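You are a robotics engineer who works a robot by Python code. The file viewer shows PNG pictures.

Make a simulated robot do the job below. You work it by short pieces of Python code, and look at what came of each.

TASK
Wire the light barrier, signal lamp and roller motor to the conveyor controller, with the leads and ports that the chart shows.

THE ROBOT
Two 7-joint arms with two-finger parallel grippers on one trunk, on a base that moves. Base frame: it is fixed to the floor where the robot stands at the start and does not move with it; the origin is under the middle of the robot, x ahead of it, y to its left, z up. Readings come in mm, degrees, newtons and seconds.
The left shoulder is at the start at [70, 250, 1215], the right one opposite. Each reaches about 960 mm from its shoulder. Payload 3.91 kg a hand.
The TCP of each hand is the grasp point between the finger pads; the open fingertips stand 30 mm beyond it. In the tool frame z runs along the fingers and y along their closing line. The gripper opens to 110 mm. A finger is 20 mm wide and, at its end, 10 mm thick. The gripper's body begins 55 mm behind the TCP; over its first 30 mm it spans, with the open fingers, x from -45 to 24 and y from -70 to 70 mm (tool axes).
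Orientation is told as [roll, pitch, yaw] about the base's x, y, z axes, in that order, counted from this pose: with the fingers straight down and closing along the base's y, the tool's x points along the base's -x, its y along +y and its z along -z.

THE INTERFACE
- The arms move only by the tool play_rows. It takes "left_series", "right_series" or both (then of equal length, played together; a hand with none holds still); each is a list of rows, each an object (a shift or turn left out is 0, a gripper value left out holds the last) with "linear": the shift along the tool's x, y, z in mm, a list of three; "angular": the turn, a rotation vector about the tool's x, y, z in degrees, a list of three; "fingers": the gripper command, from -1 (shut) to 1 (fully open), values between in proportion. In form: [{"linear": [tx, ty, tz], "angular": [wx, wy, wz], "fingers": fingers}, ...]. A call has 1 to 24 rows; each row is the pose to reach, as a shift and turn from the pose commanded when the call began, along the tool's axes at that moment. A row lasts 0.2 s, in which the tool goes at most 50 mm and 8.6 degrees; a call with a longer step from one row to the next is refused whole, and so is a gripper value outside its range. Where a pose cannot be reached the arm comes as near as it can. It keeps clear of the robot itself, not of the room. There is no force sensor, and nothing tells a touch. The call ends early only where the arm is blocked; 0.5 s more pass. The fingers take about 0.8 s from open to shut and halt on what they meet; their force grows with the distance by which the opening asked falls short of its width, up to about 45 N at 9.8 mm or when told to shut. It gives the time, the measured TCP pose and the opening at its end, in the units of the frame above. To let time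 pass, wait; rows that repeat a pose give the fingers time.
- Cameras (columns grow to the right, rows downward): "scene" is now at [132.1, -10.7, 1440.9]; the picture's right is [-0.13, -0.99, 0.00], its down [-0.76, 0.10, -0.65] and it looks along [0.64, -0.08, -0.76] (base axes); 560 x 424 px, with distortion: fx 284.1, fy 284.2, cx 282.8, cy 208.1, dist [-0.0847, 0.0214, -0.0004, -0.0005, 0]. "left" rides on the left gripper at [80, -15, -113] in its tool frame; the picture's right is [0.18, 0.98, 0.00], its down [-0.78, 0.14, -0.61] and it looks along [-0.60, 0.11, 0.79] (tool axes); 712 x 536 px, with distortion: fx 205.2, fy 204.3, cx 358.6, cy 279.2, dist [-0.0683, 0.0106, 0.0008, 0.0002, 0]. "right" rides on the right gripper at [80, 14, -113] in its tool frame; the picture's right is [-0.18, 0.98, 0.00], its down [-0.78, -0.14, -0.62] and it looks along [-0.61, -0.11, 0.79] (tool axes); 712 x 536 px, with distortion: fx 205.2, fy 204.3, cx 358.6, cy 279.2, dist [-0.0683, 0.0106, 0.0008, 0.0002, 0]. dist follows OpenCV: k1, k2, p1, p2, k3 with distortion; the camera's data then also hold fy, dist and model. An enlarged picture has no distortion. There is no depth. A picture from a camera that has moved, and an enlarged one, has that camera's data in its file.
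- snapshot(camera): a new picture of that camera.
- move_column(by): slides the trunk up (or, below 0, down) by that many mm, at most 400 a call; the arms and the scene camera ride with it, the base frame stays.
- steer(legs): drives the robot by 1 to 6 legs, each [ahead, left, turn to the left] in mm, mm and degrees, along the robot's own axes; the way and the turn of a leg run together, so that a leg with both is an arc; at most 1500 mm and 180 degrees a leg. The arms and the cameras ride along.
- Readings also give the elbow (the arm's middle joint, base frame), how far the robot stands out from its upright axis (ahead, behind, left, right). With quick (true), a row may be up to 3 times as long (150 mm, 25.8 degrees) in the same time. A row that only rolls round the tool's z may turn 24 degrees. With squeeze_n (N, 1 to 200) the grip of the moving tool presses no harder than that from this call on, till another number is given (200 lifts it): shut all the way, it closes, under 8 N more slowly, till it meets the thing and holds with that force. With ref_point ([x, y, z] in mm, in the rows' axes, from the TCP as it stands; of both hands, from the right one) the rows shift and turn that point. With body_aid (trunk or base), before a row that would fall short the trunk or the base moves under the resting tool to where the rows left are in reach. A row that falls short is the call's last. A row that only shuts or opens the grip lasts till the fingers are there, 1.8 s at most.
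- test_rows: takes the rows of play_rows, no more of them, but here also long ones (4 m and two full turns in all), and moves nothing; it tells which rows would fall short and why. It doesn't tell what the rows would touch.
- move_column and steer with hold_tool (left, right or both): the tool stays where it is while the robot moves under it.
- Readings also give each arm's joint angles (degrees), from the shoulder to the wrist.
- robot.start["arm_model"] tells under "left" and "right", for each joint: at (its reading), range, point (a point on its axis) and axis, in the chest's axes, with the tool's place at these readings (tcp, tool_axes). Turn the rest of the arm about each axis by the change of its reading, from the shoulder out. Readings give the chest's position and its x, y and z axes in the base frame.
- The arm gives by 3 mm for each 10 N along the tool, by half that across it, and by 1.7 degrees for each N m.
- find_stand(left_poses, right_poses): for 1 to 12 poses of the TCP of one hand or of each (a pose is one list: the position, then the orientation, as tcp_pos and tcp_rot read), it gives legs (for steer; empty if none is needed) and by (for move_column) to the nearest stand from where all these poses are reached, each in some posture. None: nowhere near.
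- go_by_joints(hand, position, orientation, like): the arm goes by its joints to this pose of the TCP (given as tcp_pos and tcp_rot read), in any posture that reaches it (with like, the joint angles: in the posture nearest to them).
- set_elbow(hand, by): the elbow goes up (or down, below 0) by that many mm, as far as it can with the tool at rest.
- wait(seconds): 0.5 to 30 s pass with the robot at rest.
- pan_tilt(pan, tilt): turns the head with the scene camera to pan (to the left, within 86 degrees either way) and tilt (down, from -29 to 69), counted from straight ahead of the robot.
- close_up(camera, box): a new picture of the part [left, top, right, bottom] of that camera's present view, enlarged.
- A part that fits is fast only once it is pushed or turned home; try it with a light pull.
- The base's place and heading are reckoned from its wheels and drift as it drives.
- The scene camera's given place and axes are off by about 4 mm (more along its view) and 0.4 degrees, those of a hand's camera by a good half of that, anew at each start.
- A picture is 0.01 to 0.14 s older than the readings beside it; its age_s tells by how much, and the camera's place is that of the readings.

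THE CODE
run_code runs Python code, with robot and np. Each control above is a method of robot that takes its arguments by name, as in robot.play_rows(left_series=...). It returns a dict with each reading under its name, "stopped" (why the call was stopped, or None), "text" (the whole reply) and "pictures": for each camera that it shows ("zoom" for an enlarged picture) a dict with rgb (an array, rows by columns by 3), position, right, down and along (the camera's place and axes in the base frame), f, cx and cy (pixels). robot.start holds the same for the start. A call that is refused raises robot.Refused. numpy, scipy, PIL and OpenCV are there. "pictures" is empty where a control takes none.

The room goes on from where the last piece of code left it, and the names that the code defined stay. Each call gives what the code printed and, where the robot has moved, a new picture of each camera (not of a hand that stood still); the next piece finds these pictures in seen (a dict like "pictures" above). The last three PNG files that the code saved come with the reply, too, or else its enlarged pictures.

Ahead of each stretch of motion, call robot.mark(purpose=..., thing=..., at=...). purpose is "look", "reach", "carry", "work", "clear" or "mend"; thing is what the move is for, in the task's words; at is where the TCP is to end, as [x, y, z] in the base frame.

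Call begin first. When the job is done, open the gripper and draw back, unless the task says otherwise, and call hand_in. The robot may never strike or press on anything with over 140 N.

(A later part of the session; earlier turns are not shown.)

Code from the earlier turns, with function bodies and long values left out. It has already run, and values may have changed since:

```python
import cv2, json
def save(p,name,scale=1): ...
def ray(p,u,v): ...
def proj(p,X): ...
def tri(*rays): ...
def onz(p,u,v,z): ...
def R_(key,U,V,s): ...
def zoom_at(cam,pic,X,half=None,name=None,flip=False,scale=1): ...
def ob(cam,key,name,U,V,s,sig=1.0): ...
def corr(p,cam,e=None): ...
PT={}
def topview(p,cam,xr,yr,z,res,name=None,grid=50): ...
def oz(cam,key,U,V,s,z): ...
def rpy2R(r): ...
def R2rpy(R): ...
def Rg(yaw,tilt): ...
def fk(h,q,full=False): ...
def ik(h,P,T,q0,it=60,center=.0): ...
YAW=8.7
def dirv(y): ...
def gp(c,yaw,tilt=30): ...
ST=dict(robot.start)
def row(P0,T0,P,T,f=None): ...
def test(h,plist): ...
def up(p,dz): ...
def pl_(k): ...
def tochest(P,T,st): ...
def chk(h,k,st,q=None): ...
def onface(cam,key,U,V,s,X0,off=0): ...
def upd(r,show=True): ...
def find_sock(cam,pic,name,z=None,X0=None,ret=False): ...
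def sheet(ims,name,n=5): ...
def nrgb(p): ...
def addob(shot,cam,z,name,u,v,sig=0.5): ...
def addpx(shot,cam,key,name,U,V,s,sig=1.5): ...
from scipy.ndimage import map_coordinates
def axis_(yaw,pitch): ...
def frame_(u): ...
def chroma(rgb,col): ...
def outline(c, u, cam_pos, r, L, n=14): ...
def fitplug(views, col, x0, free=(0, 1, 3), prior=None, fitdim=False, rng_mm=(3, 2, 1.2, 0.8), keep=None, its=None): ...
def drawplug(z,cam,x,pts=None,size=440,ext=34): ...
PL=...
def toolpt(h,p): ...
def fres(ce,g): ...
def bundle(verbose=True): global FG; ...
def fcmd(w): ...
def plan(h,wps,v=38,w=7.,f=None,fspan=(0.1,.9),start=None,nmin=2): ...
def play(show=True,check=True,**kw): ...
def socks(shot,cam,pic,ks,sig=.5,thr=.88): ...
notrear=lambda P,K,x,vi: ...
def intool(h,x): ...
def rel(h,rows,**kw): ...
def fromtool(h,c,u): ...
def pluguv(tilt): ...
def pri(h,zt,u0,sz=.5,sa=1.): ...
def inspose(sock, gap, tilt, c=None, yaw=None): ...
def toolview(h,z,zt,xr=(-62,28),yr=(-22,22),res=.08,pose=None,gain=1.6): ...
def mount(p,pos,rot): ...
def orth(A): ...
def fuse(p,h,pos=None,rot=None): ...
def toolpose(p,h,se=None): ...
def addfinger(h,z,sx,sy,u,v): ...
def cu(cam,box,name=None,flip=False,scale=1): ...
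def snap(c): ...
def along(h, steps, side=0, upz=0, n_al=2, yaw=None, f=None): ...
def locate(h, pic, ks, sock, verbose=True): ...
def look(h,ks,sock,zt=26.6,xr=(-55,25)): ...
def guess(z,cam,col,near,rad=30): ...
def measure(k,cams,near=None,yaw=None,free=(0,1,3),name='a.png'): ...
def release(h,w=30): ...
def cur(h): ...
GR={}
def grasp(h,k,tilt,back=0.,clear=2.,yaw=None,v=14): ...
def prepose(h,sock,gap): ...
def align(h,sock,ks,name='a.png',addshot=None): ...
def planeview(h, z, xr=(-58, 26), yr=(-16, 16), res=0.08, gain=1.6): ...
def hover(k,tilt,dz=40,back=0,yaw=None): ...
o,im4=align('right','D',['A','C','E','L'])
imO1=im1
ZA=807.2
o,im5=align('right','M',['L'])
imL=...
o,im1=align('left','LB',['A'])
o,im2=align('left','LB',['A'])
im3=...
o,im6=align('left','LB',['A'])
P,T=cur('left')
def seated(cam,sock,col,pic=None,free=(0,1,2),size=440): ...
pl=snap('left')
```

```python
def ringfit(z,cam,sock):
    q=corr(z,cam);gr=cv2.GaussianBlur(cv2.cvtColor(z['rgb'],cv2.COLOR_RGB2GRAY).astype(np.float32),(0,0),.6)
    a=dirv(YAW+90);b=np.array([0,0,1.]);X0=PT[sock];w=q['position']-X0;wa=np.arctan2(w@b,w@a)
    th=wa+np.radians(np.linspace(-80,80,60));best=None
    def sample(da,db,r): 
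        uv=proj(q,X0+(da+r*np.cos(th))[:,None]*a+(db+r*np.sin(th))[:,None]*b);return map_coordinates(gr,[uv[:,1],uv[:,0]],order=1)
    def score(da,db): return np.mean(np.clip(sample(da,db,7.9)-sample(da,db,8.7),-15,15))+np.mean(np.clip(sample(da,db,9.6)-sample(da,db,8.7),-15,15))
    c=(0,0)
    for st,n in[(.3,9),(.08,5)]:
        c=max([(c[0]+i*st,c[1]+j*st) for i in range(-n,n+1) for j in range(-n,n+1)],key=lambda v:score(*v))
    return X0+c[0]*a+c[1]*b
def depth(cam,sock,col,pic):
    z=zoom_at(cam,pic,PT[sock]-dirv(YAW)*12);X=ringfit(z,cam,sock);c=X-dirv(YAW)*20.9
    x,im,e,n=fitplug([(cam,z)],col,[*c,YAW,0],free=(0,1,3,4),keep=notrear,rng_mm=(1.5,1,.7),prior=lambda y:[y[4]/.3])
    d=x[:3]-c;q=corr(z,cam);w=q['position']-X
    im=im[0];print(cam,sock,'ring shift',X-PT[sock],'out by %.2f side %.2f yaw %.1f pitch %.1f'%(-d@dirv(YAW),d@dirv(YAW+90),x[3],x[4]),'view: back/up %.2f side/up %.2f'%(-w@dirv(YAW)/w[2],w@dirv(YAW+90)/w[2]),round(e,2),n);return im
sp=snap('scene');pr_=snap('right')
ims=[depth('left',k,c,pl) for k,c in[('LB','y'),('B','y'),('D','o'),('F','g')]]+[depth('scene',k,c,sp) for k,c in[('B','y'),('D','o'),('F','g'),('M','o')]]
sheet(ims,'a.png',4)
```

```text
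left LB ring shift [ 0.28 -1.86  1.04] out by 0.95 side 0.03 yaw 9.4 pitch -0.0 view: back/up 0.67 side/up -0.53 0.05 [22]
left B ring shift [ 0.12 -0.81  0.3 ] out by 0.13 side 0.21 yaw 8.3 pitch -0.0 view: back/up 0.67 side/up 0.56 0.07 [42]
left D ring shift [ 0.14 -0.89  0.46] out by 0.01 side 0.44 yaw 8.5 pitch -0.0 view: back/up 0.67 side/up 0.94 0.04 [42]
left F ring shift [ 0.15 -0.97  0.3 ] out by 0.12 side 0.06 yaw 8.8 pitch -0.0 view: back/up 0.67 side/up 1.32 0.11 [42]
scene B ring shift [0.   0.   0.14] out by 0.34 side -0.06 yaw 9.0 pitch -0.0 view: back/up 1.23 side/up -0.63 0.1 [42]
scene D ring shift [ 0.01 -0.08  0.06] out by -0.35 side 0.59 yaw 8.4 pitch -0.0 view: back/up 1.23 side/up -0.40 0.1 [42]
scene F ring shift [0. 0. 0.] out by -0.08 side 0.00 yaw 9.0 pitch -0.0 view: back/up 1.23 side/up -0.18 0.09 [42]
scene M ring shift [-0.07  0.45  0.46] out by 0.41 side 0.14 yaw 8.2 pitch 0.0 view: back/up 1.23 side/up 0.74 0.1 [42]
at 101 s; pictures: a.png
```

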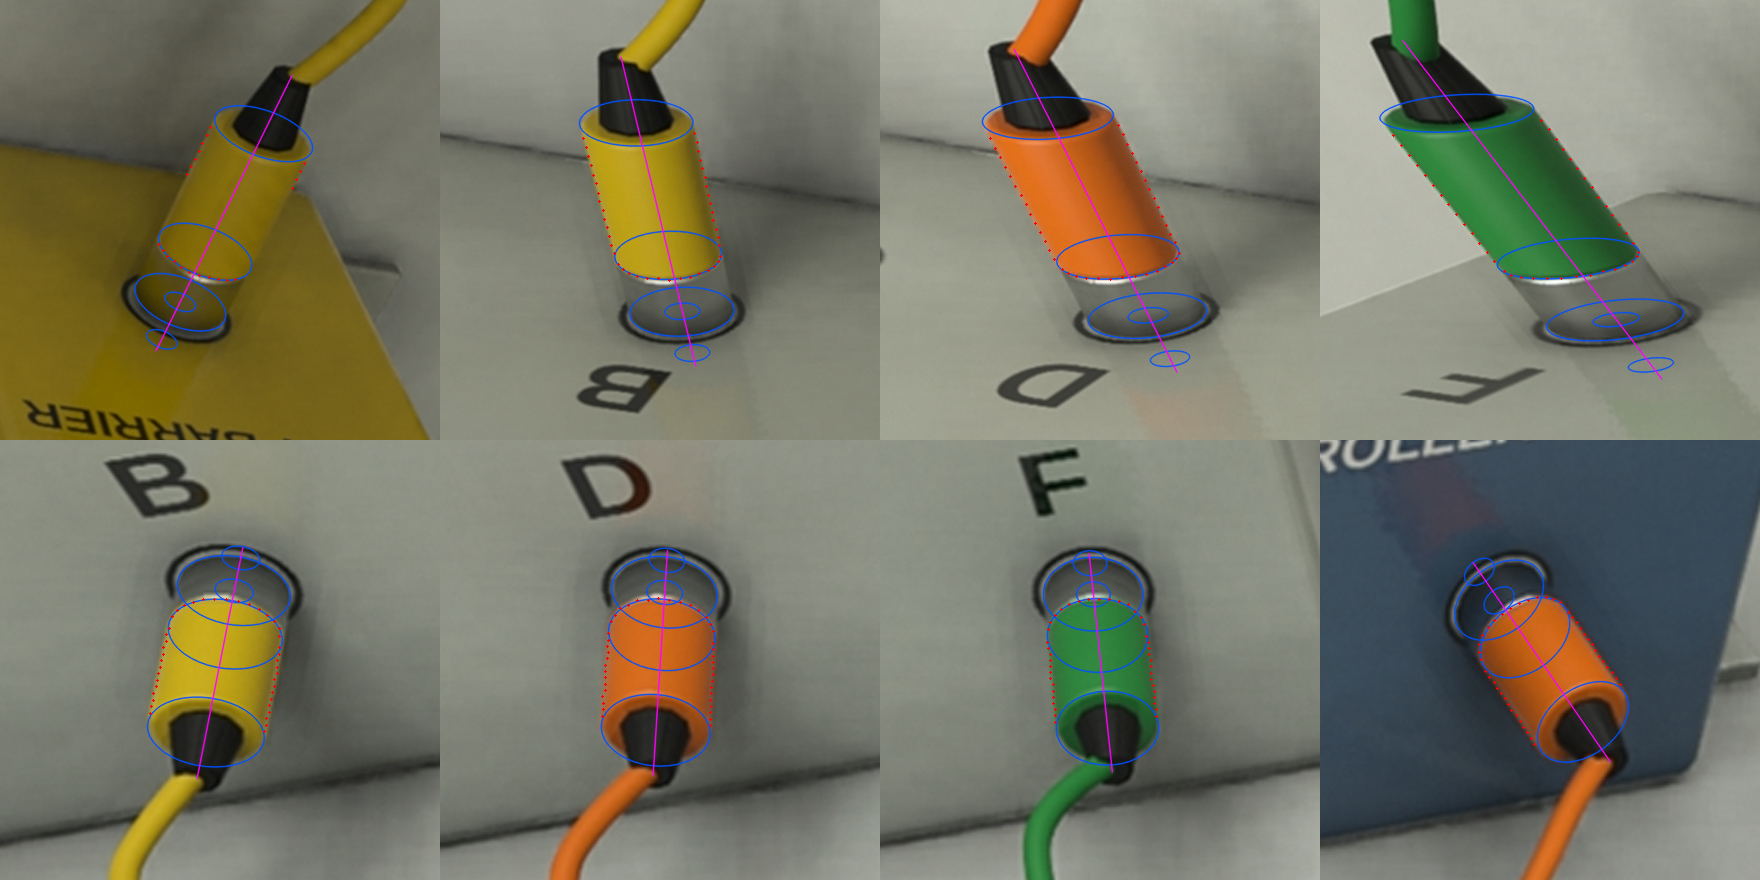

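```python
VG={'scene':zoom_at('scene',sp,[712,15,812]),'left':zoom_at('left',pl,[712,15,812]),'right':zoom_at('right',pr_,[712,15,812])}
x,im,e,n=fitplug([('scene',VG['scene']),('left',VG['left'])],'g',[717.4,9.6,ZA,50.7,0],free=(0,1,3),keep=notrear);print(x,e,n);PL['G2']=x[:5]
def trace(col,views,s_list,c,yaw):
    out=[];Q=[(corr(z,cam),cv2.GaussianBlur(chroma(z['rgb'],col),(0,0),3)) for cam,z in views]
    S,Zz=np.meshgrid(np.arange(-70,60,.5),np.arange(801,850,.5))
    for n_ in s_list:
        W=c[:2]+S.ravel()[:,None]*dirv(yaw)[:2]+n_*dirv(yaw+90)[:2];W=np.c_[W,Zz.ravel()];sc_=np.full(len(W),1e9)
        for q,ch in Q:
            uv=proj(q,W);sc_=np.minimum(sc_,map_coordinates(ch,[uv[:,1],uv[:,0]],order=1,cval=-50)/ch.max())
        i=sc_.argmax();out.append((n_,S.ravel()[i],Zz.ravel()[i],round(float(sc_[i]),2)))
    return np.array(out)
print(trace('o',[(c,VG[c]) for c in VG],range(-35,41,10),x[:3],x[3]))
sheet([VG['scene']['rgb'],VG['left']['rgb'],VG['right']['rgb']]+im,'a.png',3)
```

```text
[717.26  10.14 807.2   50.73   0.     7.4   21.8 ] 0.18168373935033014 [30, 37]
[[-35.    26.5  849.5   -0.13]
 [-25.   -42.5  804.5   -0.03]
 [-15.   -39.5  814.5   -0.02]
 [ -5.   -28.   822.     0.85]
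 [  5.   -15.5  825.5    0.86]
 [ 15.    -2.   824.     0.84]
 [ 25.     4.5  826.5    0.88]
 [ 35.    11.5  827.5    0.86]]
at 101 s; pictures: none, as the robot has not moved
```

```python
TR=trace('o',[(c,VG[c]) for c in ['scene','right']],range(-25,51,10),x[:3],x[3]);print(TR)
ims=[]
for c in VG:
    im=VG[c]['rgb'].copy();q=corr(VG[c],c)
    for n_,s_,z_,k in TR:
        if k>.5:
            u,v=proj(q,[*(x[:2]+s_*dirv(x[3])[:2]+n_*dirv(x[3]+90)[:2]),z_]);cv2.circle(im,(int(u),int(v)),3,(0,0,255),-1)
    ims.append(im)
sheet(ims,'b.png',3)
```

```text
[[-25.   -48.5  803.    -0.03]
 [-15.   -53.5  815.5    0.53]
 [ -5.   -28.   822.     0.85]
 [  5.   -15.5  825.5    0.86]
 [ 15.     2.5  821.     0.88]
 [ 25.     4.5  826.5    0.88]
 [ 35.    40.5  804.     0.89]
 [ 45.    12.   832.5    0.87]]
at 101 s; pictures: none, as the robot has not moved
```

```python
sheet(ims,'bight1.png',3)
print(trace('o',[(c,VG[c]) for c in ['scene','left']],range(-25,51,10),x[:3],x[3]))
save(topview(VG['scene'],'scene',(640,780),(-70,90),824,.2,None,10),'bight2.png')
```

```text
[[-25.   -33.5  801.     0.58]
 [-15.   -27.5  810.5    0.87]
 [ -5.   -19.   818.     0.88]
 [  5.   -26.   831.     0.88]
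 [ 15.    -2.   824.     0.84]
 [ 25.     3.   827.5    0.89]
 [ 35.    10.   828.5    0.88]
 [ 45.    18.   828.     0.88]]
at 101 s; pictures: bight2.png
```

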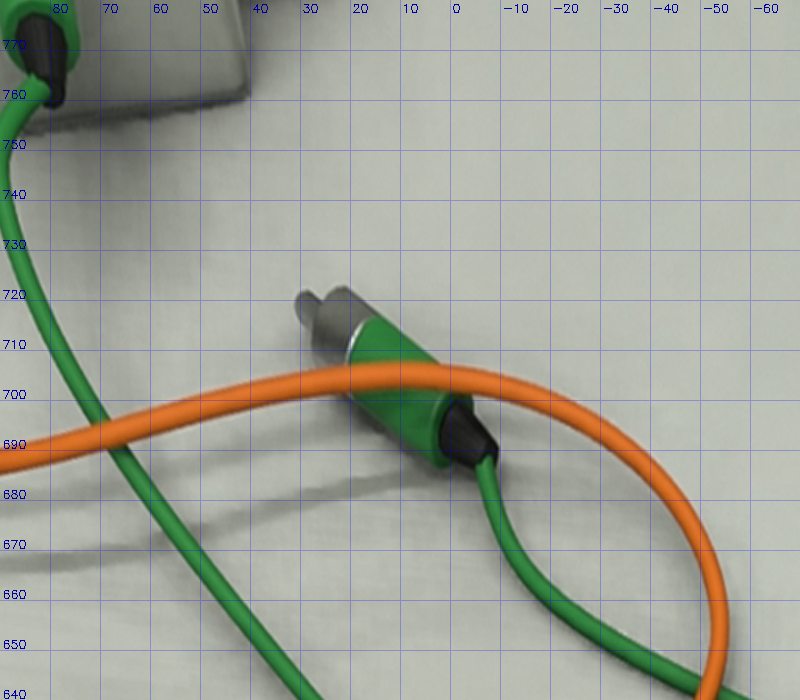

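```python
robot.mark(purpose='reach',thing='other plug of the green lead',at=[713,5,833])
TL=20
hv=hover('G2',TL,dz=46,back=-3-22)
pp=plan('right',[(np.array([690,-170,950.]),Rg(38,TL)),(hv[0]+[-5,-12,28],Rg(50,TL)),hv],v=38,f=fcmd(26));print(len(pp),hv[0])
r=play(right=pp)
pr_=snap('right');zr=zoom_at('right',pr_,PL['G2'][:3],name='b.png',flip=True,scale=1.5)
x,im,e,n=fitplug([('right',zr)],'g',PL['G2'],free=(0,1,3),keep=notrear);print(x,e,n,cur('right')[0]);sheet(im,'a.png')
print(trace('o',[('scene',VG['scene']),('right',zr),('left',VG['left'])],range(-15,41,10),x[:3],x[3]))
```

```text
14 [727.07  22.14 879.31]
t 104.3 stopped None | L [641.3, 422.0, 1000.0] [-0.2, -5.4, 8.4] 34.5 | R [726.1, 23.7, 880.7] [0.4, -19.8, 50.6] 26.8
[716.97  11.19 807.2   50.7    0.     7.4   21.8 ] 0.06139973179838959 [37] [725.87  24.04 880.33]
[[-15.   -40.   813.5    0.17]
 [ -5.   -23.5  820.5    0.86]
 [  5.   -16.5  826.5    0.86]
 [ 15.    -1.5  824.     0.86]
 [ 25.     3.5  827.5    0.88]
 [ 35.    10.   828.5    0.87]]
at 104 s; pictures: scene, right, b.png, a.png
```

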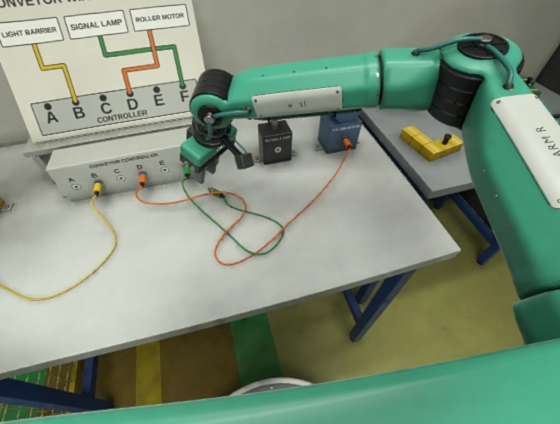

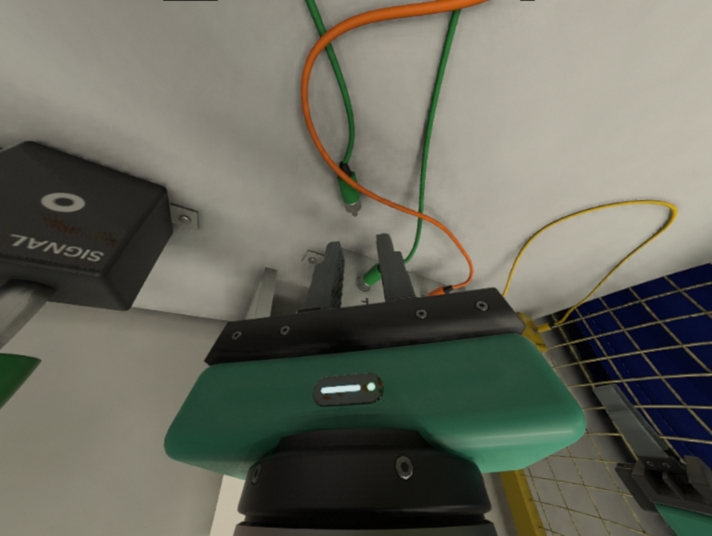

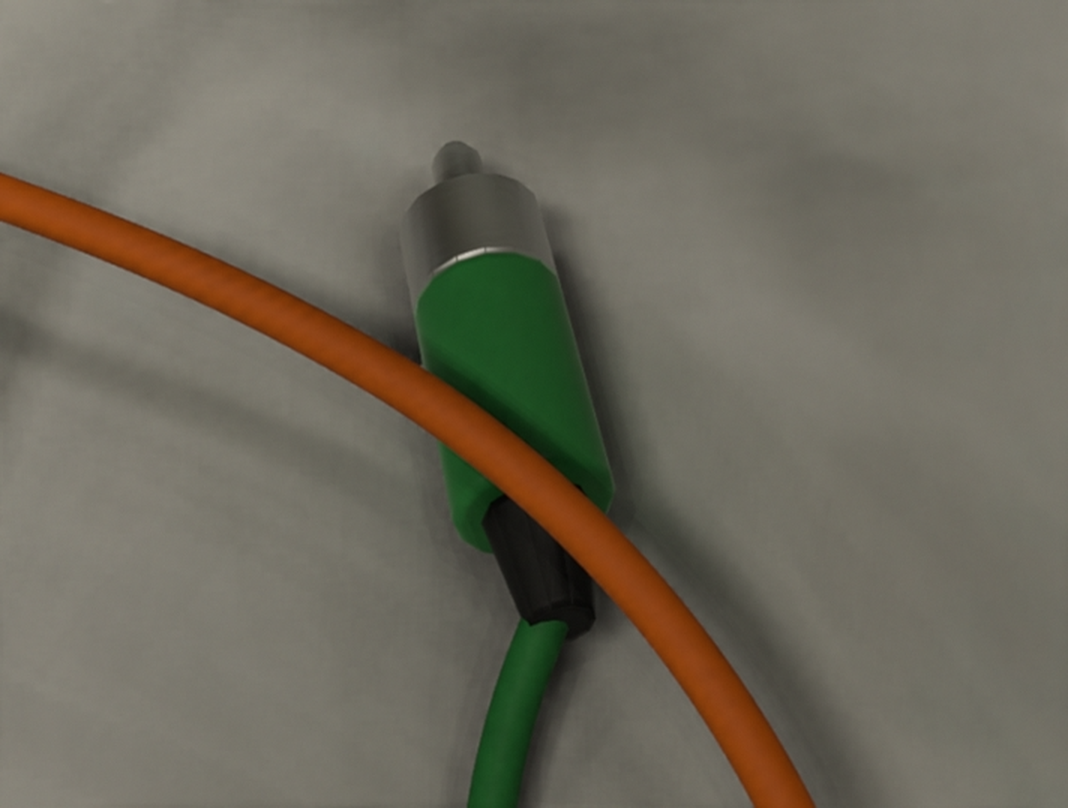

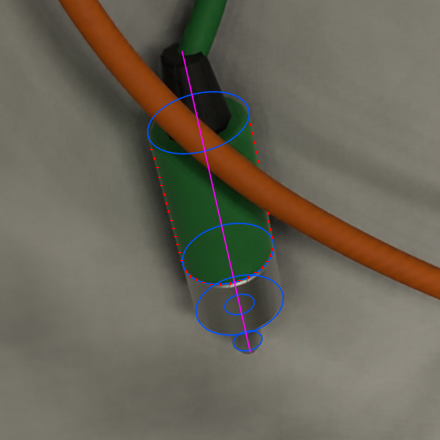

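```python
PL['G2']=x[:5]
wps=[hover('G2',TL,dz=20,back=-24),hover('G2',TL,dz=5,back=-17),hover('G2',TL,dz=.3,back=-2.5)]
r=play(right=plan('right',wps,v=11));print(wps[-1][0],cur('right')[0])
pr_=snap('right');zr=zoom_at('right',pr_,PL['G2'][:3],name='b.png',flip=True,scale=1.5)
zoom_at('left',snap('left'),PL['G2'][:3],name='c.png',flip=True,scale=1.5)
```

```text
t 106.4 stopped None | L [641.3, 422.0, 1000.2] [-0.2, -5.4, 8.4] 34.5 | R [712.9, 4.0, 835.0] [-0.1, -20.0, 50.8] 26.8
[712.54   5.77 833.61] [713.19   4.22 834.78]
at 106 s; pictures: scene, right, b.png, c.png
```

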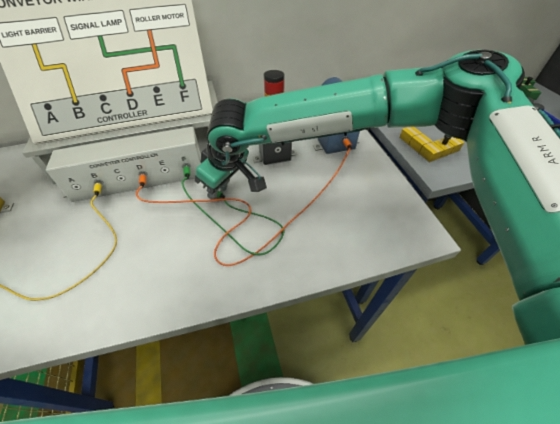

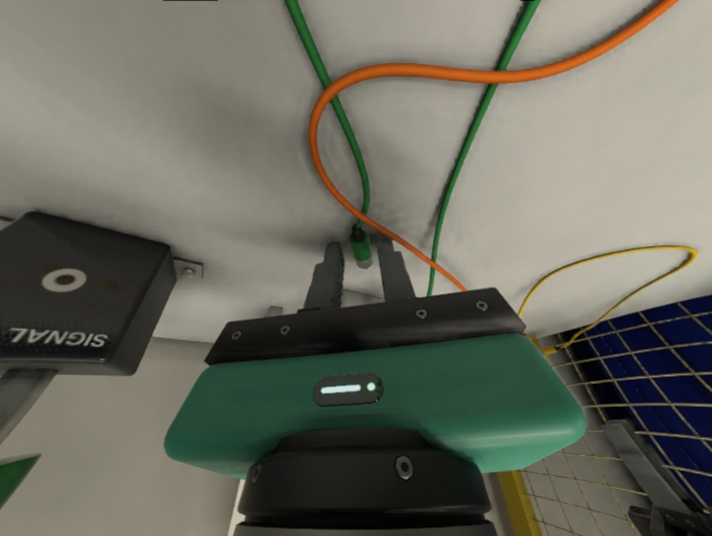

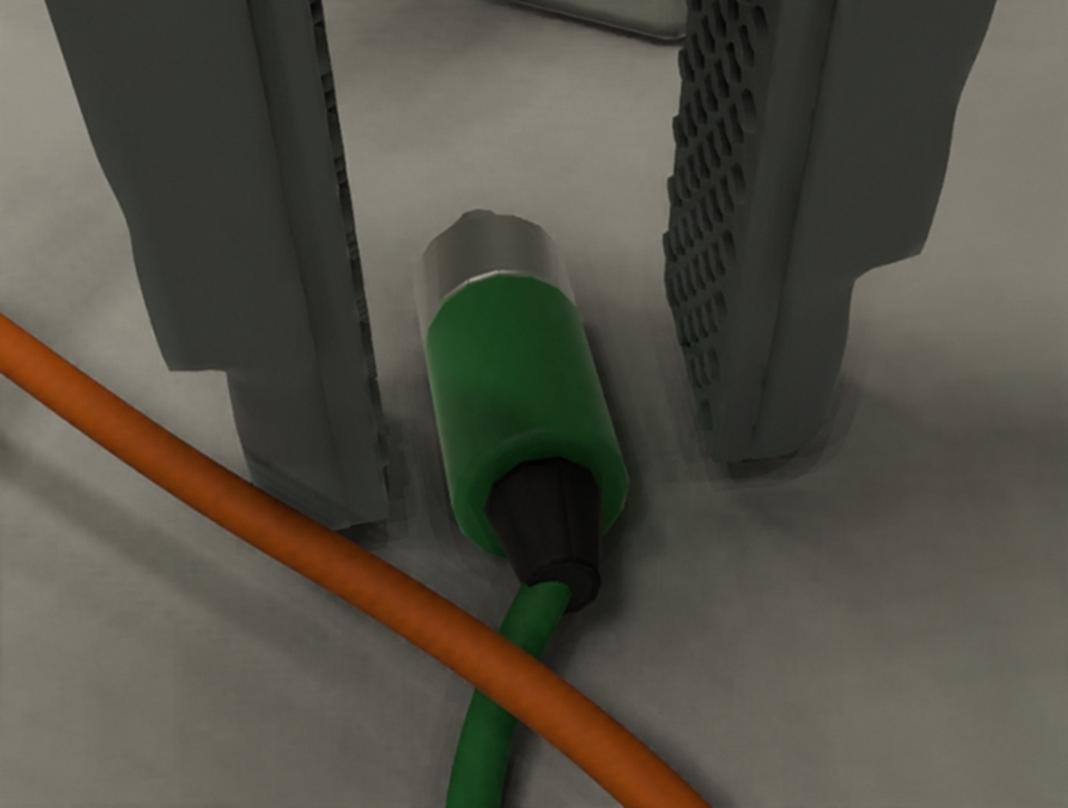

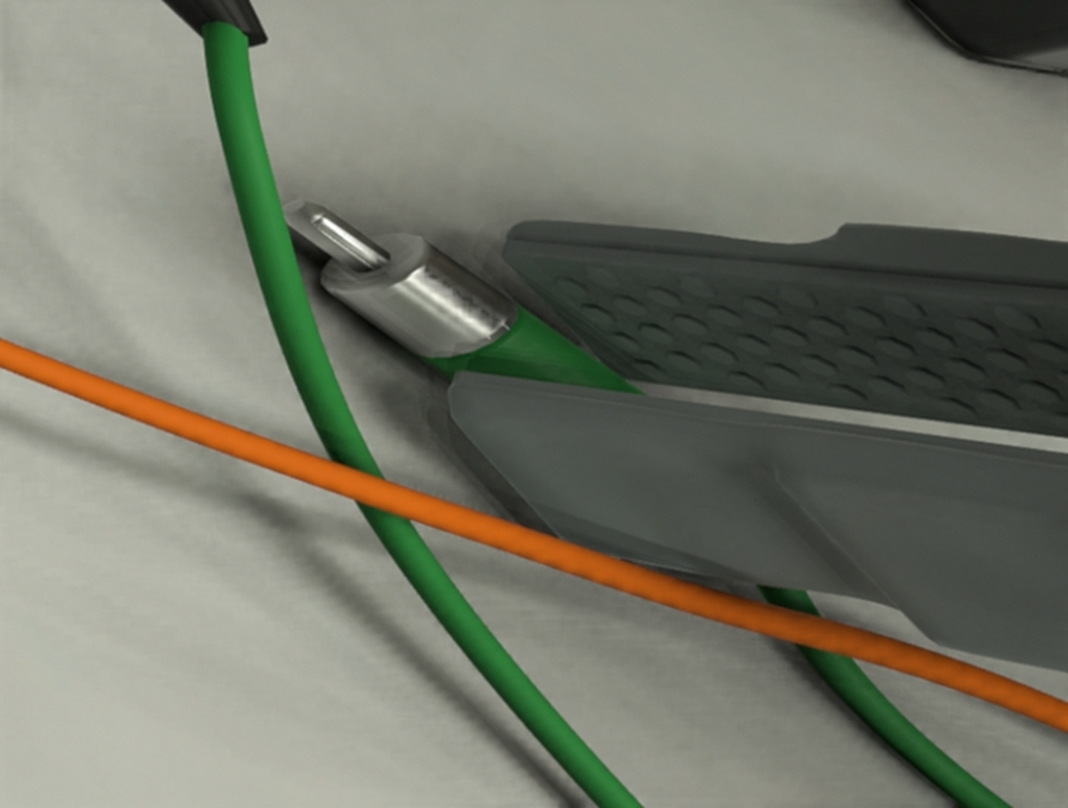

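```python
x,im,e,n=fitplug([('right',zr)],'g',PL['G2'],free=(0,1,3),keep=notrear);print(x);PL['G2']=x[:5]
P,T=cur('right');d=T.T@np.array([0,0,-1.]);d[1]+=.7
r=rel('right',[{'linear':d.tolist(),'fingers':-1}])
P,T=cur('right');cc=T.T@(x[:3]-P);tl=-R2rpy(T)[1];GR['right']=dict(k='G2',c=np.array([cc[0],0,cc[2]]),tilt=tl);print(P,tl,cc)
z=zoom_at('right',snap('right'),toolpt('right',[-8,0,27]));sheet([planeview('right',z),imO1,imL],'a.png')
socks('14right','right',snap('right'),['L'],.8);
```

```text
[716.23  10.23 807.2   50.56   0.     7.4   21.8 ]
t 107.1 stopped None | L [641.3, 421.9, 1000.3] [-0.2, -5.4, 8.4] 34.5 | R [714.0, 4.2, 834.4] [-0.2, -20.1, 50.9] 13.7
[713.74   4.24 834.21] 20.061120497275883 [ 3.43  1.96 27.49]
14right L [-0.46, 0.25] 0.91 3.51 True
at 107 s; pictures: scene, right, a.png
```

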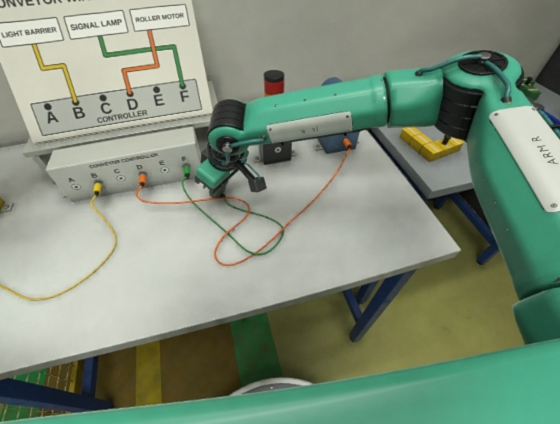

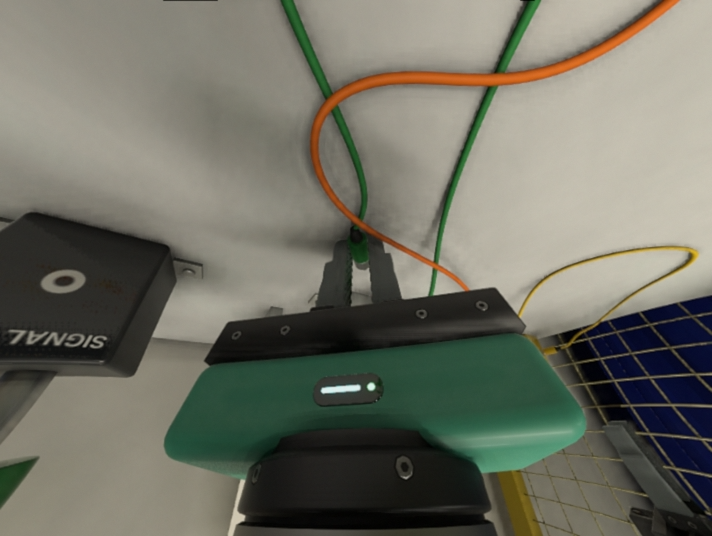

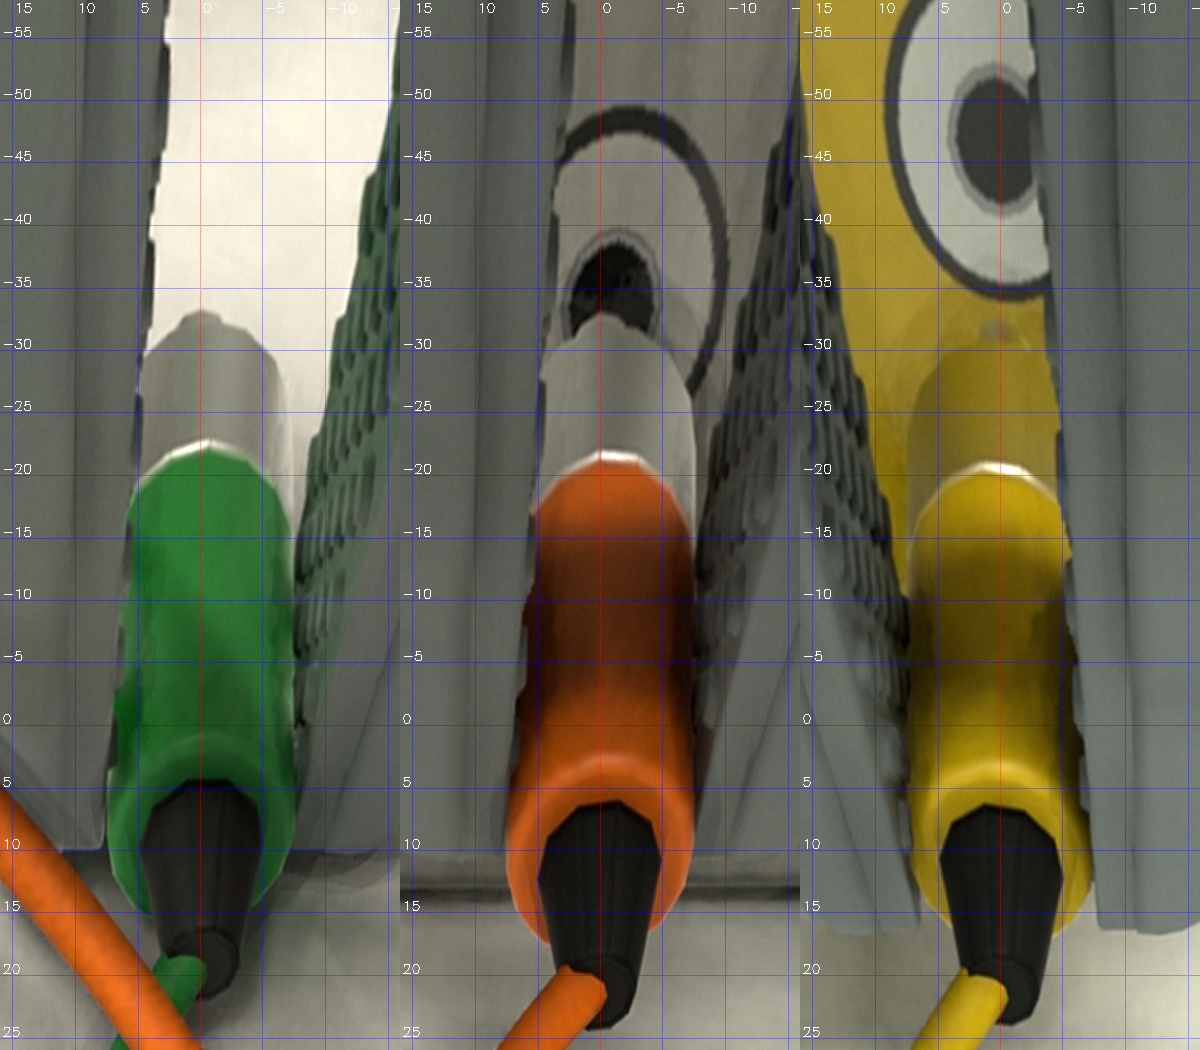

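```python
robot.mark(purpose='carry',thing='other plug of the green lead to the signal lamp',at=[786,-147,871])
P,T=cur('right');c2=cc+T.T@(dirv(50.9)*1.0+np.array([0,0,.45]));GR['right']['c']=np.array([c2[0],0,c2[2]]);GR['right']['tilt']=tl=21.1
pre=prepose('right','L',10)
wps=[(P+[8,-8,14],Rg(48,20.3)),(np.array([735,-75,862.]),Rg(28,tl)),(pre[0]-dirv(YAW)*18+[0,6,0],Rg(YAW+2,tl)),pre]
pp=plan('right',wps,v=22);print(len(pp),pre[0])
r=play(right=pp)
o,imS=align('right','L',['E','C'],addshot='15right')
h='right';P,T=cur(h);c=GR[h]['c'];u=pluguv(GR[h]['tilt']);x=np.array(fromtool(h,c,u)+[7.4,21.8])
VD={cm:zoom_at(cm,snap(cm),P+T@(c+u*10)) for cm in['scene','right']}
sheet([drawplug(VD[cm],cm,x,size=700,ext=42) for cm in VD],'b.png')
```

```text
11 [ 765.68 -150.29  870.9 ]
t 109.7 stopped None | L [641.3, 421.9, 1000.3] [-0.2, -5.4, 8.4] 34.5 | R [764.4, -151.3, 869.4] [0.3, -21.0, 8.4] 13.3
15right E [-0.32, 0.92] 0.91 3.49 True
C fail 798 is not a number from 0 to 712
used ['E'] tool [ 764.88 -150.78  869.6 ] [  0.25 -21.08   8.31] L in tool [-37.29   0.59  41.34]
gap, left, up [10.88  0.53  1.27] plug pitch -0.017118944577873538
at 110 s; pictures: scene, right, a.png, b.png
```

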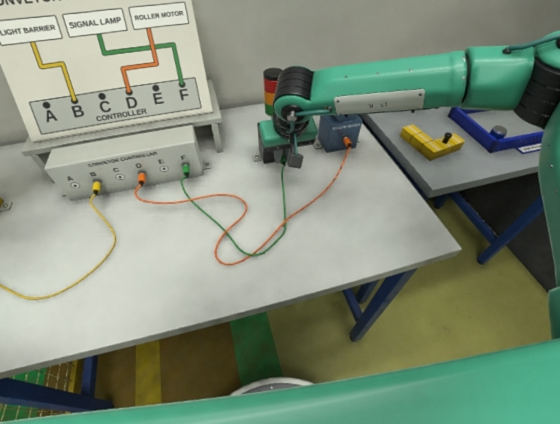

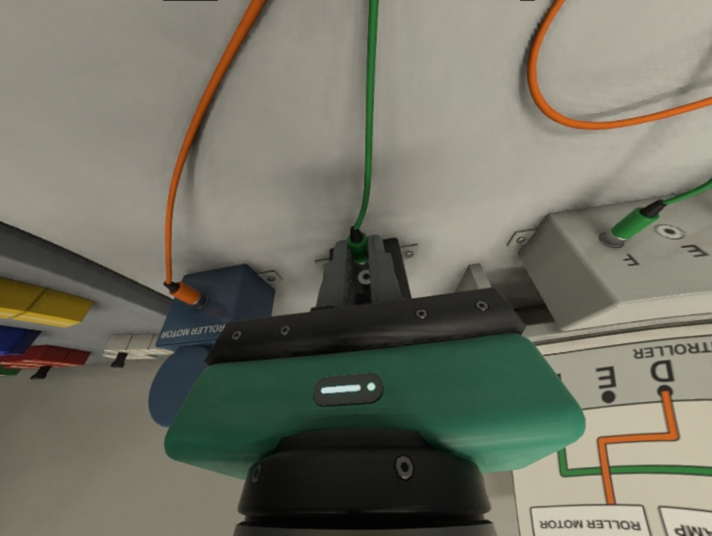

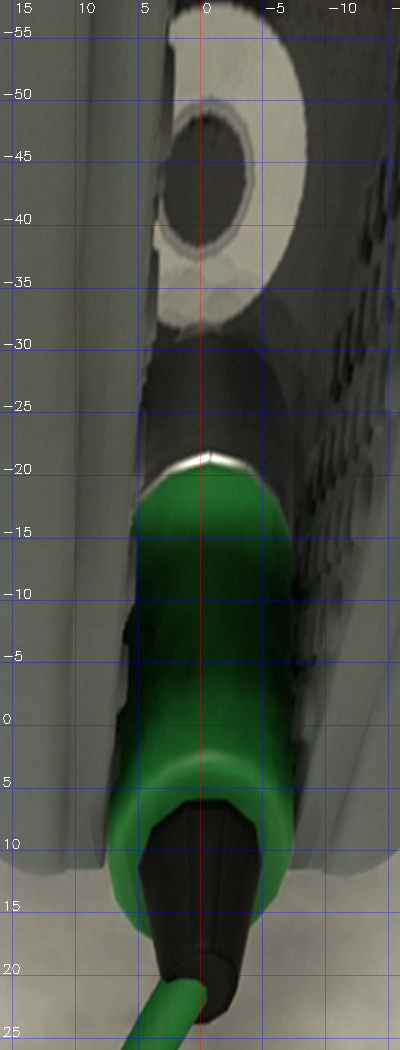

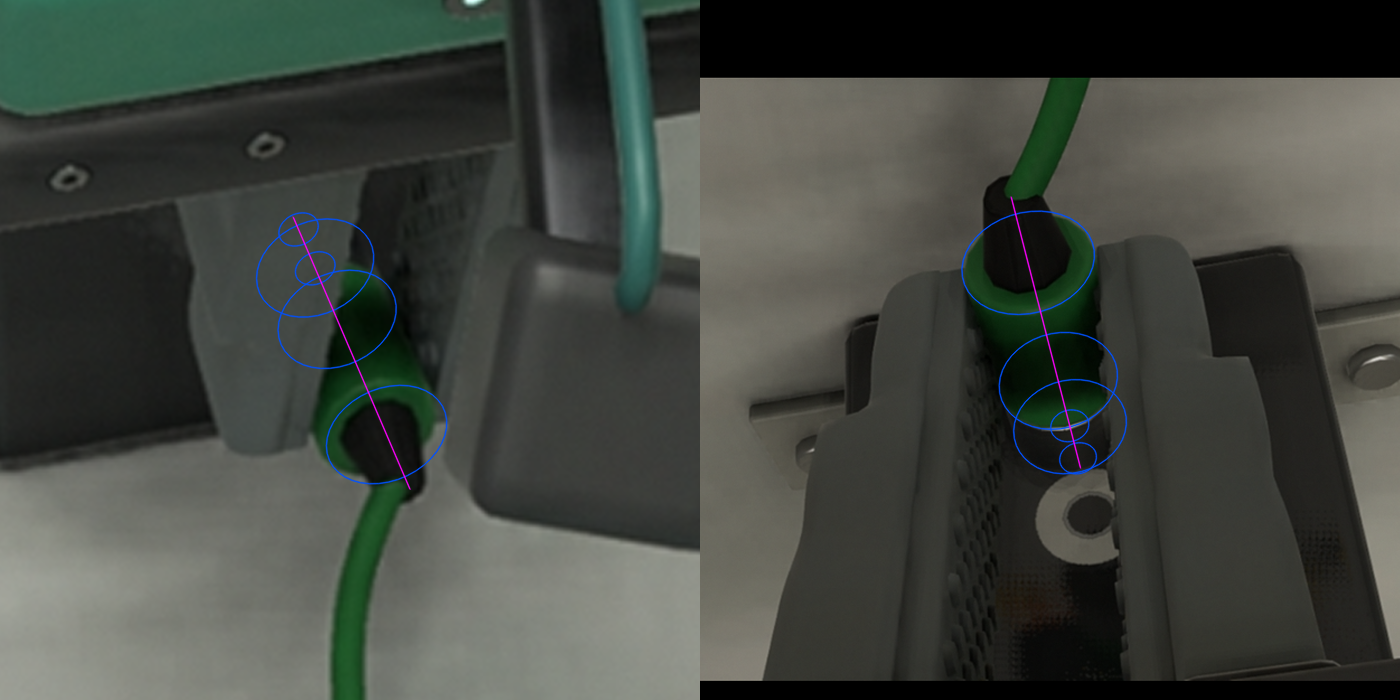

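```python
robot.mark(purpose='work',thing='push the green plug into the signal lamp',at=[786,-147,871])
r=rel('right',along('right',[3,6,8.2],0,1.0))
o,im1=align('right','L',['E']);sheet([imO1,im1],'a.png')
```

```text
t 110.8 stopped None | L [641.3, 421.9, 1000.2] [-0.2, -5.4, 8.4] 34.5 | R [773.1, -147.7, 870.3] [0.4, -21.1, 8.5] 13.3
used ['E'] tool [ 773.55 -148.22  870.3 ] [  0.27 -21.13   8.4 ] L in tool [-28.66  -0.76  38.79]
gap, left, up [ 1.91 -0.77  0.54] plug pitch 0.03134228334909462
at 111 s; pictures: scene, right, a.png
```

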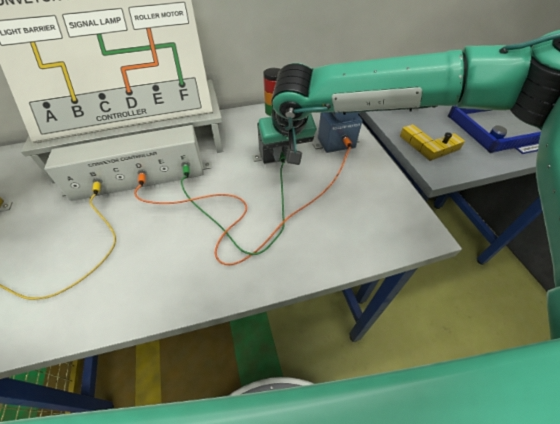

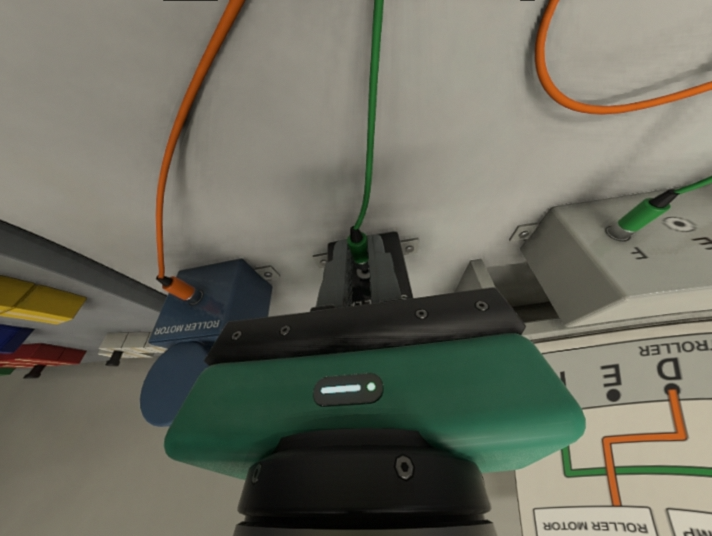

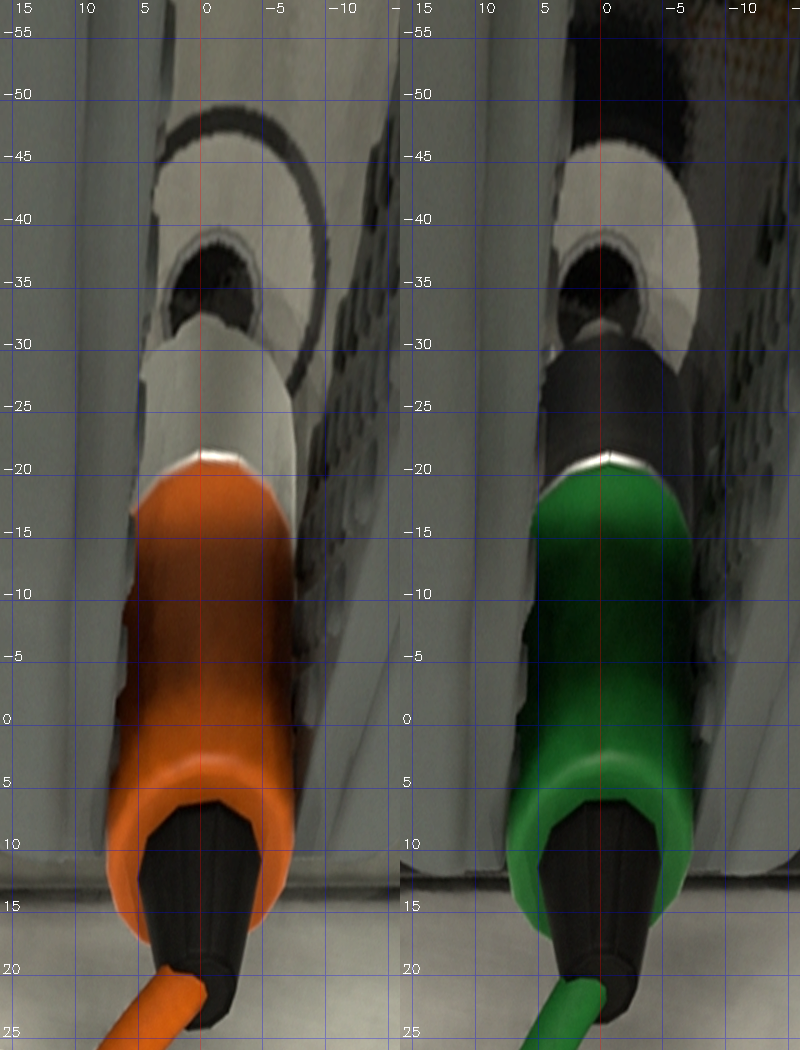

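```python
def ringtop(im):
    g=cv2.cvtColor(im,cv2.COLOR_RGB2GRAY).astype(float)[:,208:224].mean(1);g=np.convolve(g,np.ones(3)/3,'same');d=g[4:]-g[:-4];d[:60]=0;d[345:]=0
    return -58+(d.argmax()+2)*.08
tot=0;IM=[im1];print('ring',ringtop(im1))
for st in[[2,4.5,6.5],[2,3.8],[.8,1.5],[.8,1.5],[.8,1.5],[.8,1.5]]:
    r=robot.play_rows(right_series=along('right',st,.2 if tot==0 else 0,0,n_al=1));upd(r,False);tot+=st[-1]
    o,im=align('right','L',['E']);IM.append(im);print('>>> cmd',round(tot,1),'gap %.2f'%o[0],'ring %.2f'%ringtop(im),'tilt',ST['right_tcp_rot'])
    if tot<7 and o[0]>-2.8: break
sheet([i[100:560] for i in IM],'a.png',4)
```

```text
ring -46.72
used ['E'] tool [ 778.85 -147.57  870.91] [  0.07 -20.82   8.29] L in tool [-23.66  -0.43  37.31]
gap, left, up [-3.29 -0.41  0.14] plug pitch -0.2793906950021511
>>> cmd 6.5 gap -3.29 ring -40.32 tilt [0.1, -20.8, 8.2]
used ['E'] tool [ 780.43 -147.82  871.31] [  0.01 -20.64   8.37] L in tool [-22.2    0.04  37.07]
gap, left, up [-4.73  0.07 -0.14] plug pitch -0.45791752388363993
>>> cmd 10.3 gap -4.73 ring -38.32 tilt [0.1, -20.6, 8.4]
used ['E'] tool [ 783.59 -146.38  871.27] [ -0.01 -20.57   8.48] L in tool [-19.14  -0.98  35.84]
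gap, left, up [-8.04 -0.95 -0.06] plug pitch -0.529144609207516
>>> cmd 11.8 gap -8.04 ring -36.00 tilt [0.2, -20.6, 8.5]
used ['E'] tool [ 784.08 -146.95  871.34] [  0.07 -20.65   8.45] L in tool [-18.69  -0.37  35.79]
gap, left, up [-8.47 -0.34 -0.18] plug pitch -0.45380642274328997
>>> cmd 13.3 gap -8.47 ring -34.64 tilt [0.2, -20.6, 8.5]
used ['E'] tool [ 785.71 -146.06  871.09] [  0.02 -20.63   8.32] L in tool [-17.16  -0.91  34.93]
gap, left, up [-10.21  -0.85   0.08] plug pitch -0.469546961370049
>>> cmd 14.8 gap -10.21 ring -32.96 tilt [0.2, -20.6, 8.4]
used ['E'] tool [ 785.78 -146.08  871.5 ] [ -0.05 -20.4    8.32] L in tool [-17.1   -0.84  35.23]
gap, left, up [-10.17  -0.77  -0.17] plug pitch -0.7011865268866868
>>> cmd 16.3 gap -10.17 ring -32.64 tilt [0.0, -20.3, 8.3]
at 115 s; pictures: scene, right, a.png
```

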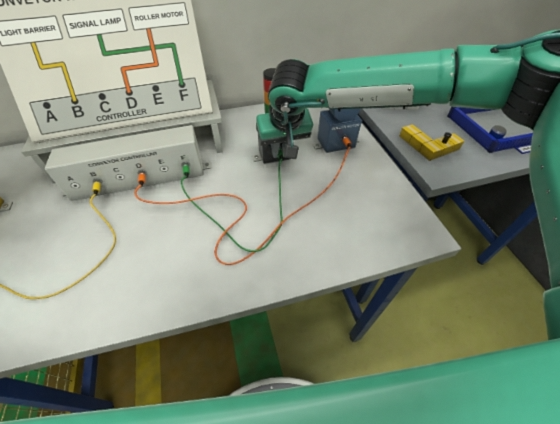

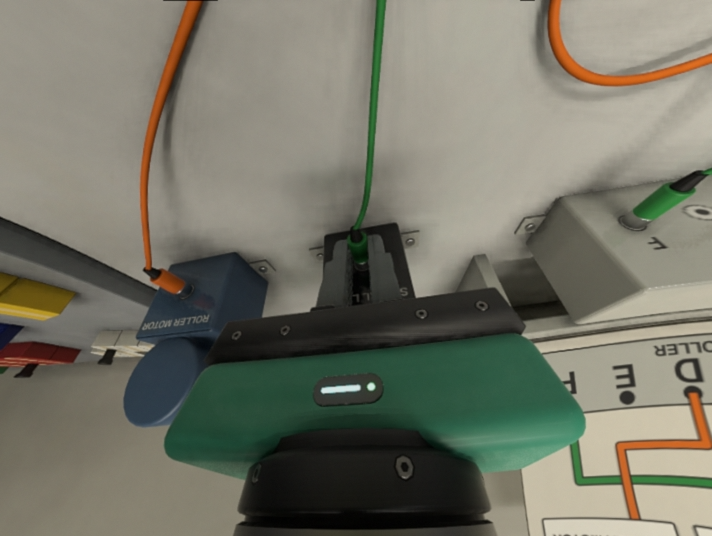

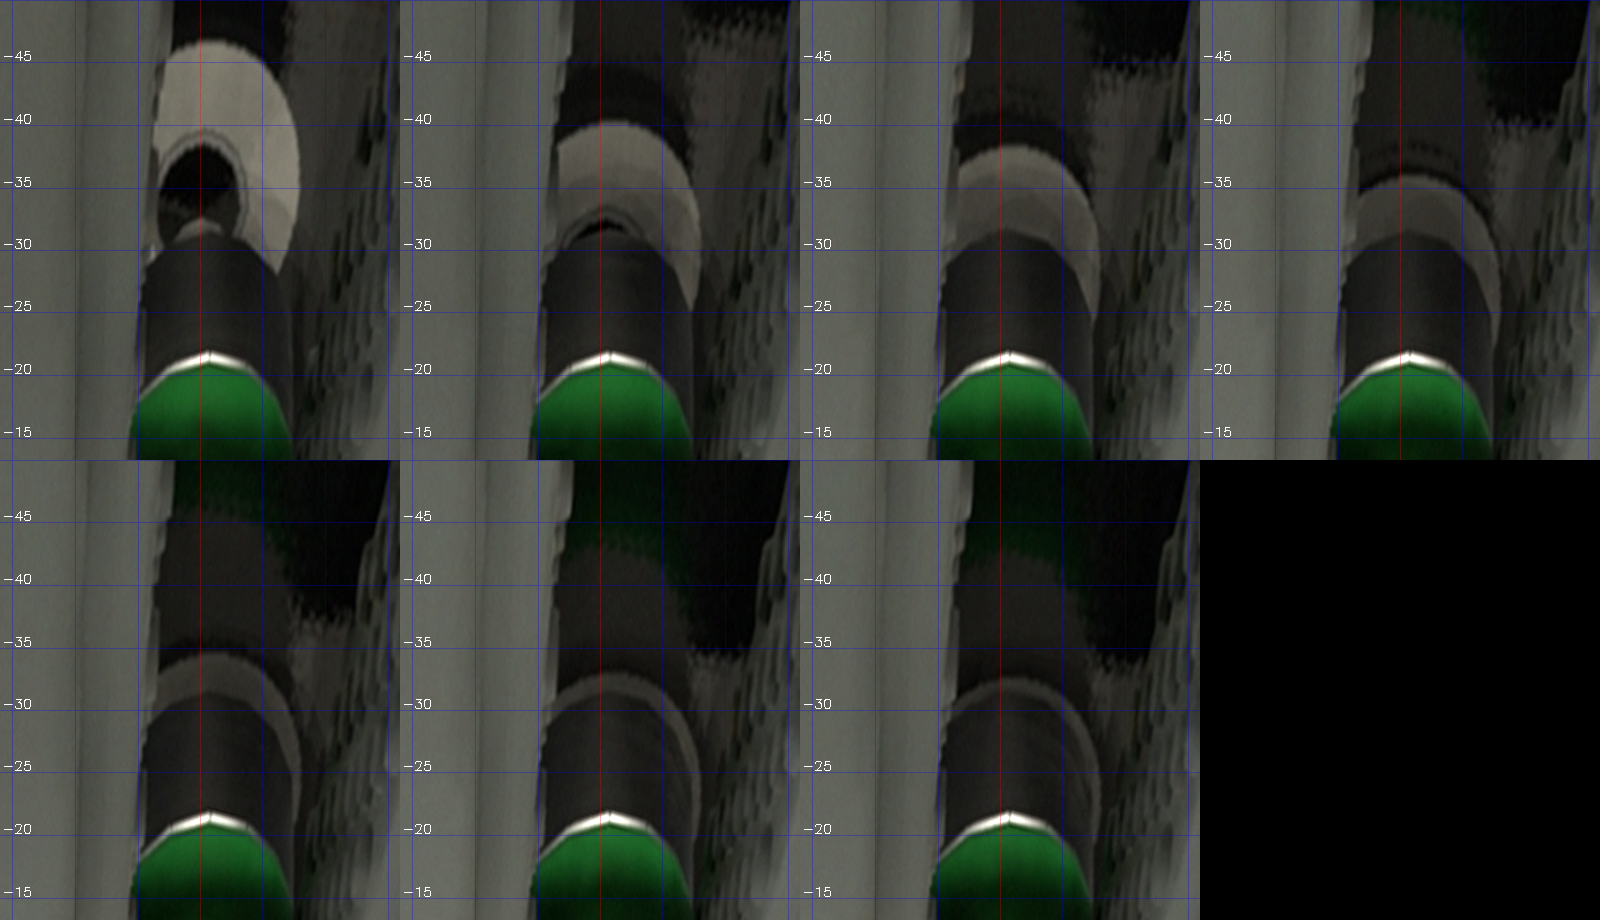

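```python
robot.mark(purpose='work',thing='light pull on the green plug in the signal lamp',at=[785,-146,871])
r=rel('right',along('right',[-1.6,-3.2,-4.4,-5.0]))
o,im=align('right','L',['E']);print(ringtop(im));sheet([IM[-1][100:560],im[100:560],im5[100:560]],'a.png')
```

```text
t 115.7 stopped None | L [640.5, 421.4, 1000.9] [-0.2, -5.3, 8.4] 34.5 | R [785.6, -145.5, 871.4] [0.0, -21.0, 8.3] 13.3
used ['E'] tool [ 785.46 -146.14  871.12] [ -0.07 -20.99   8.32] L in tool [-17.18  -0.81  35.16]
gap, left, up [-10.11  -0.74  -0.18] plug pitch -0.11368449675825579
-32.8
at 116 s; pictures: scene, a.png
```

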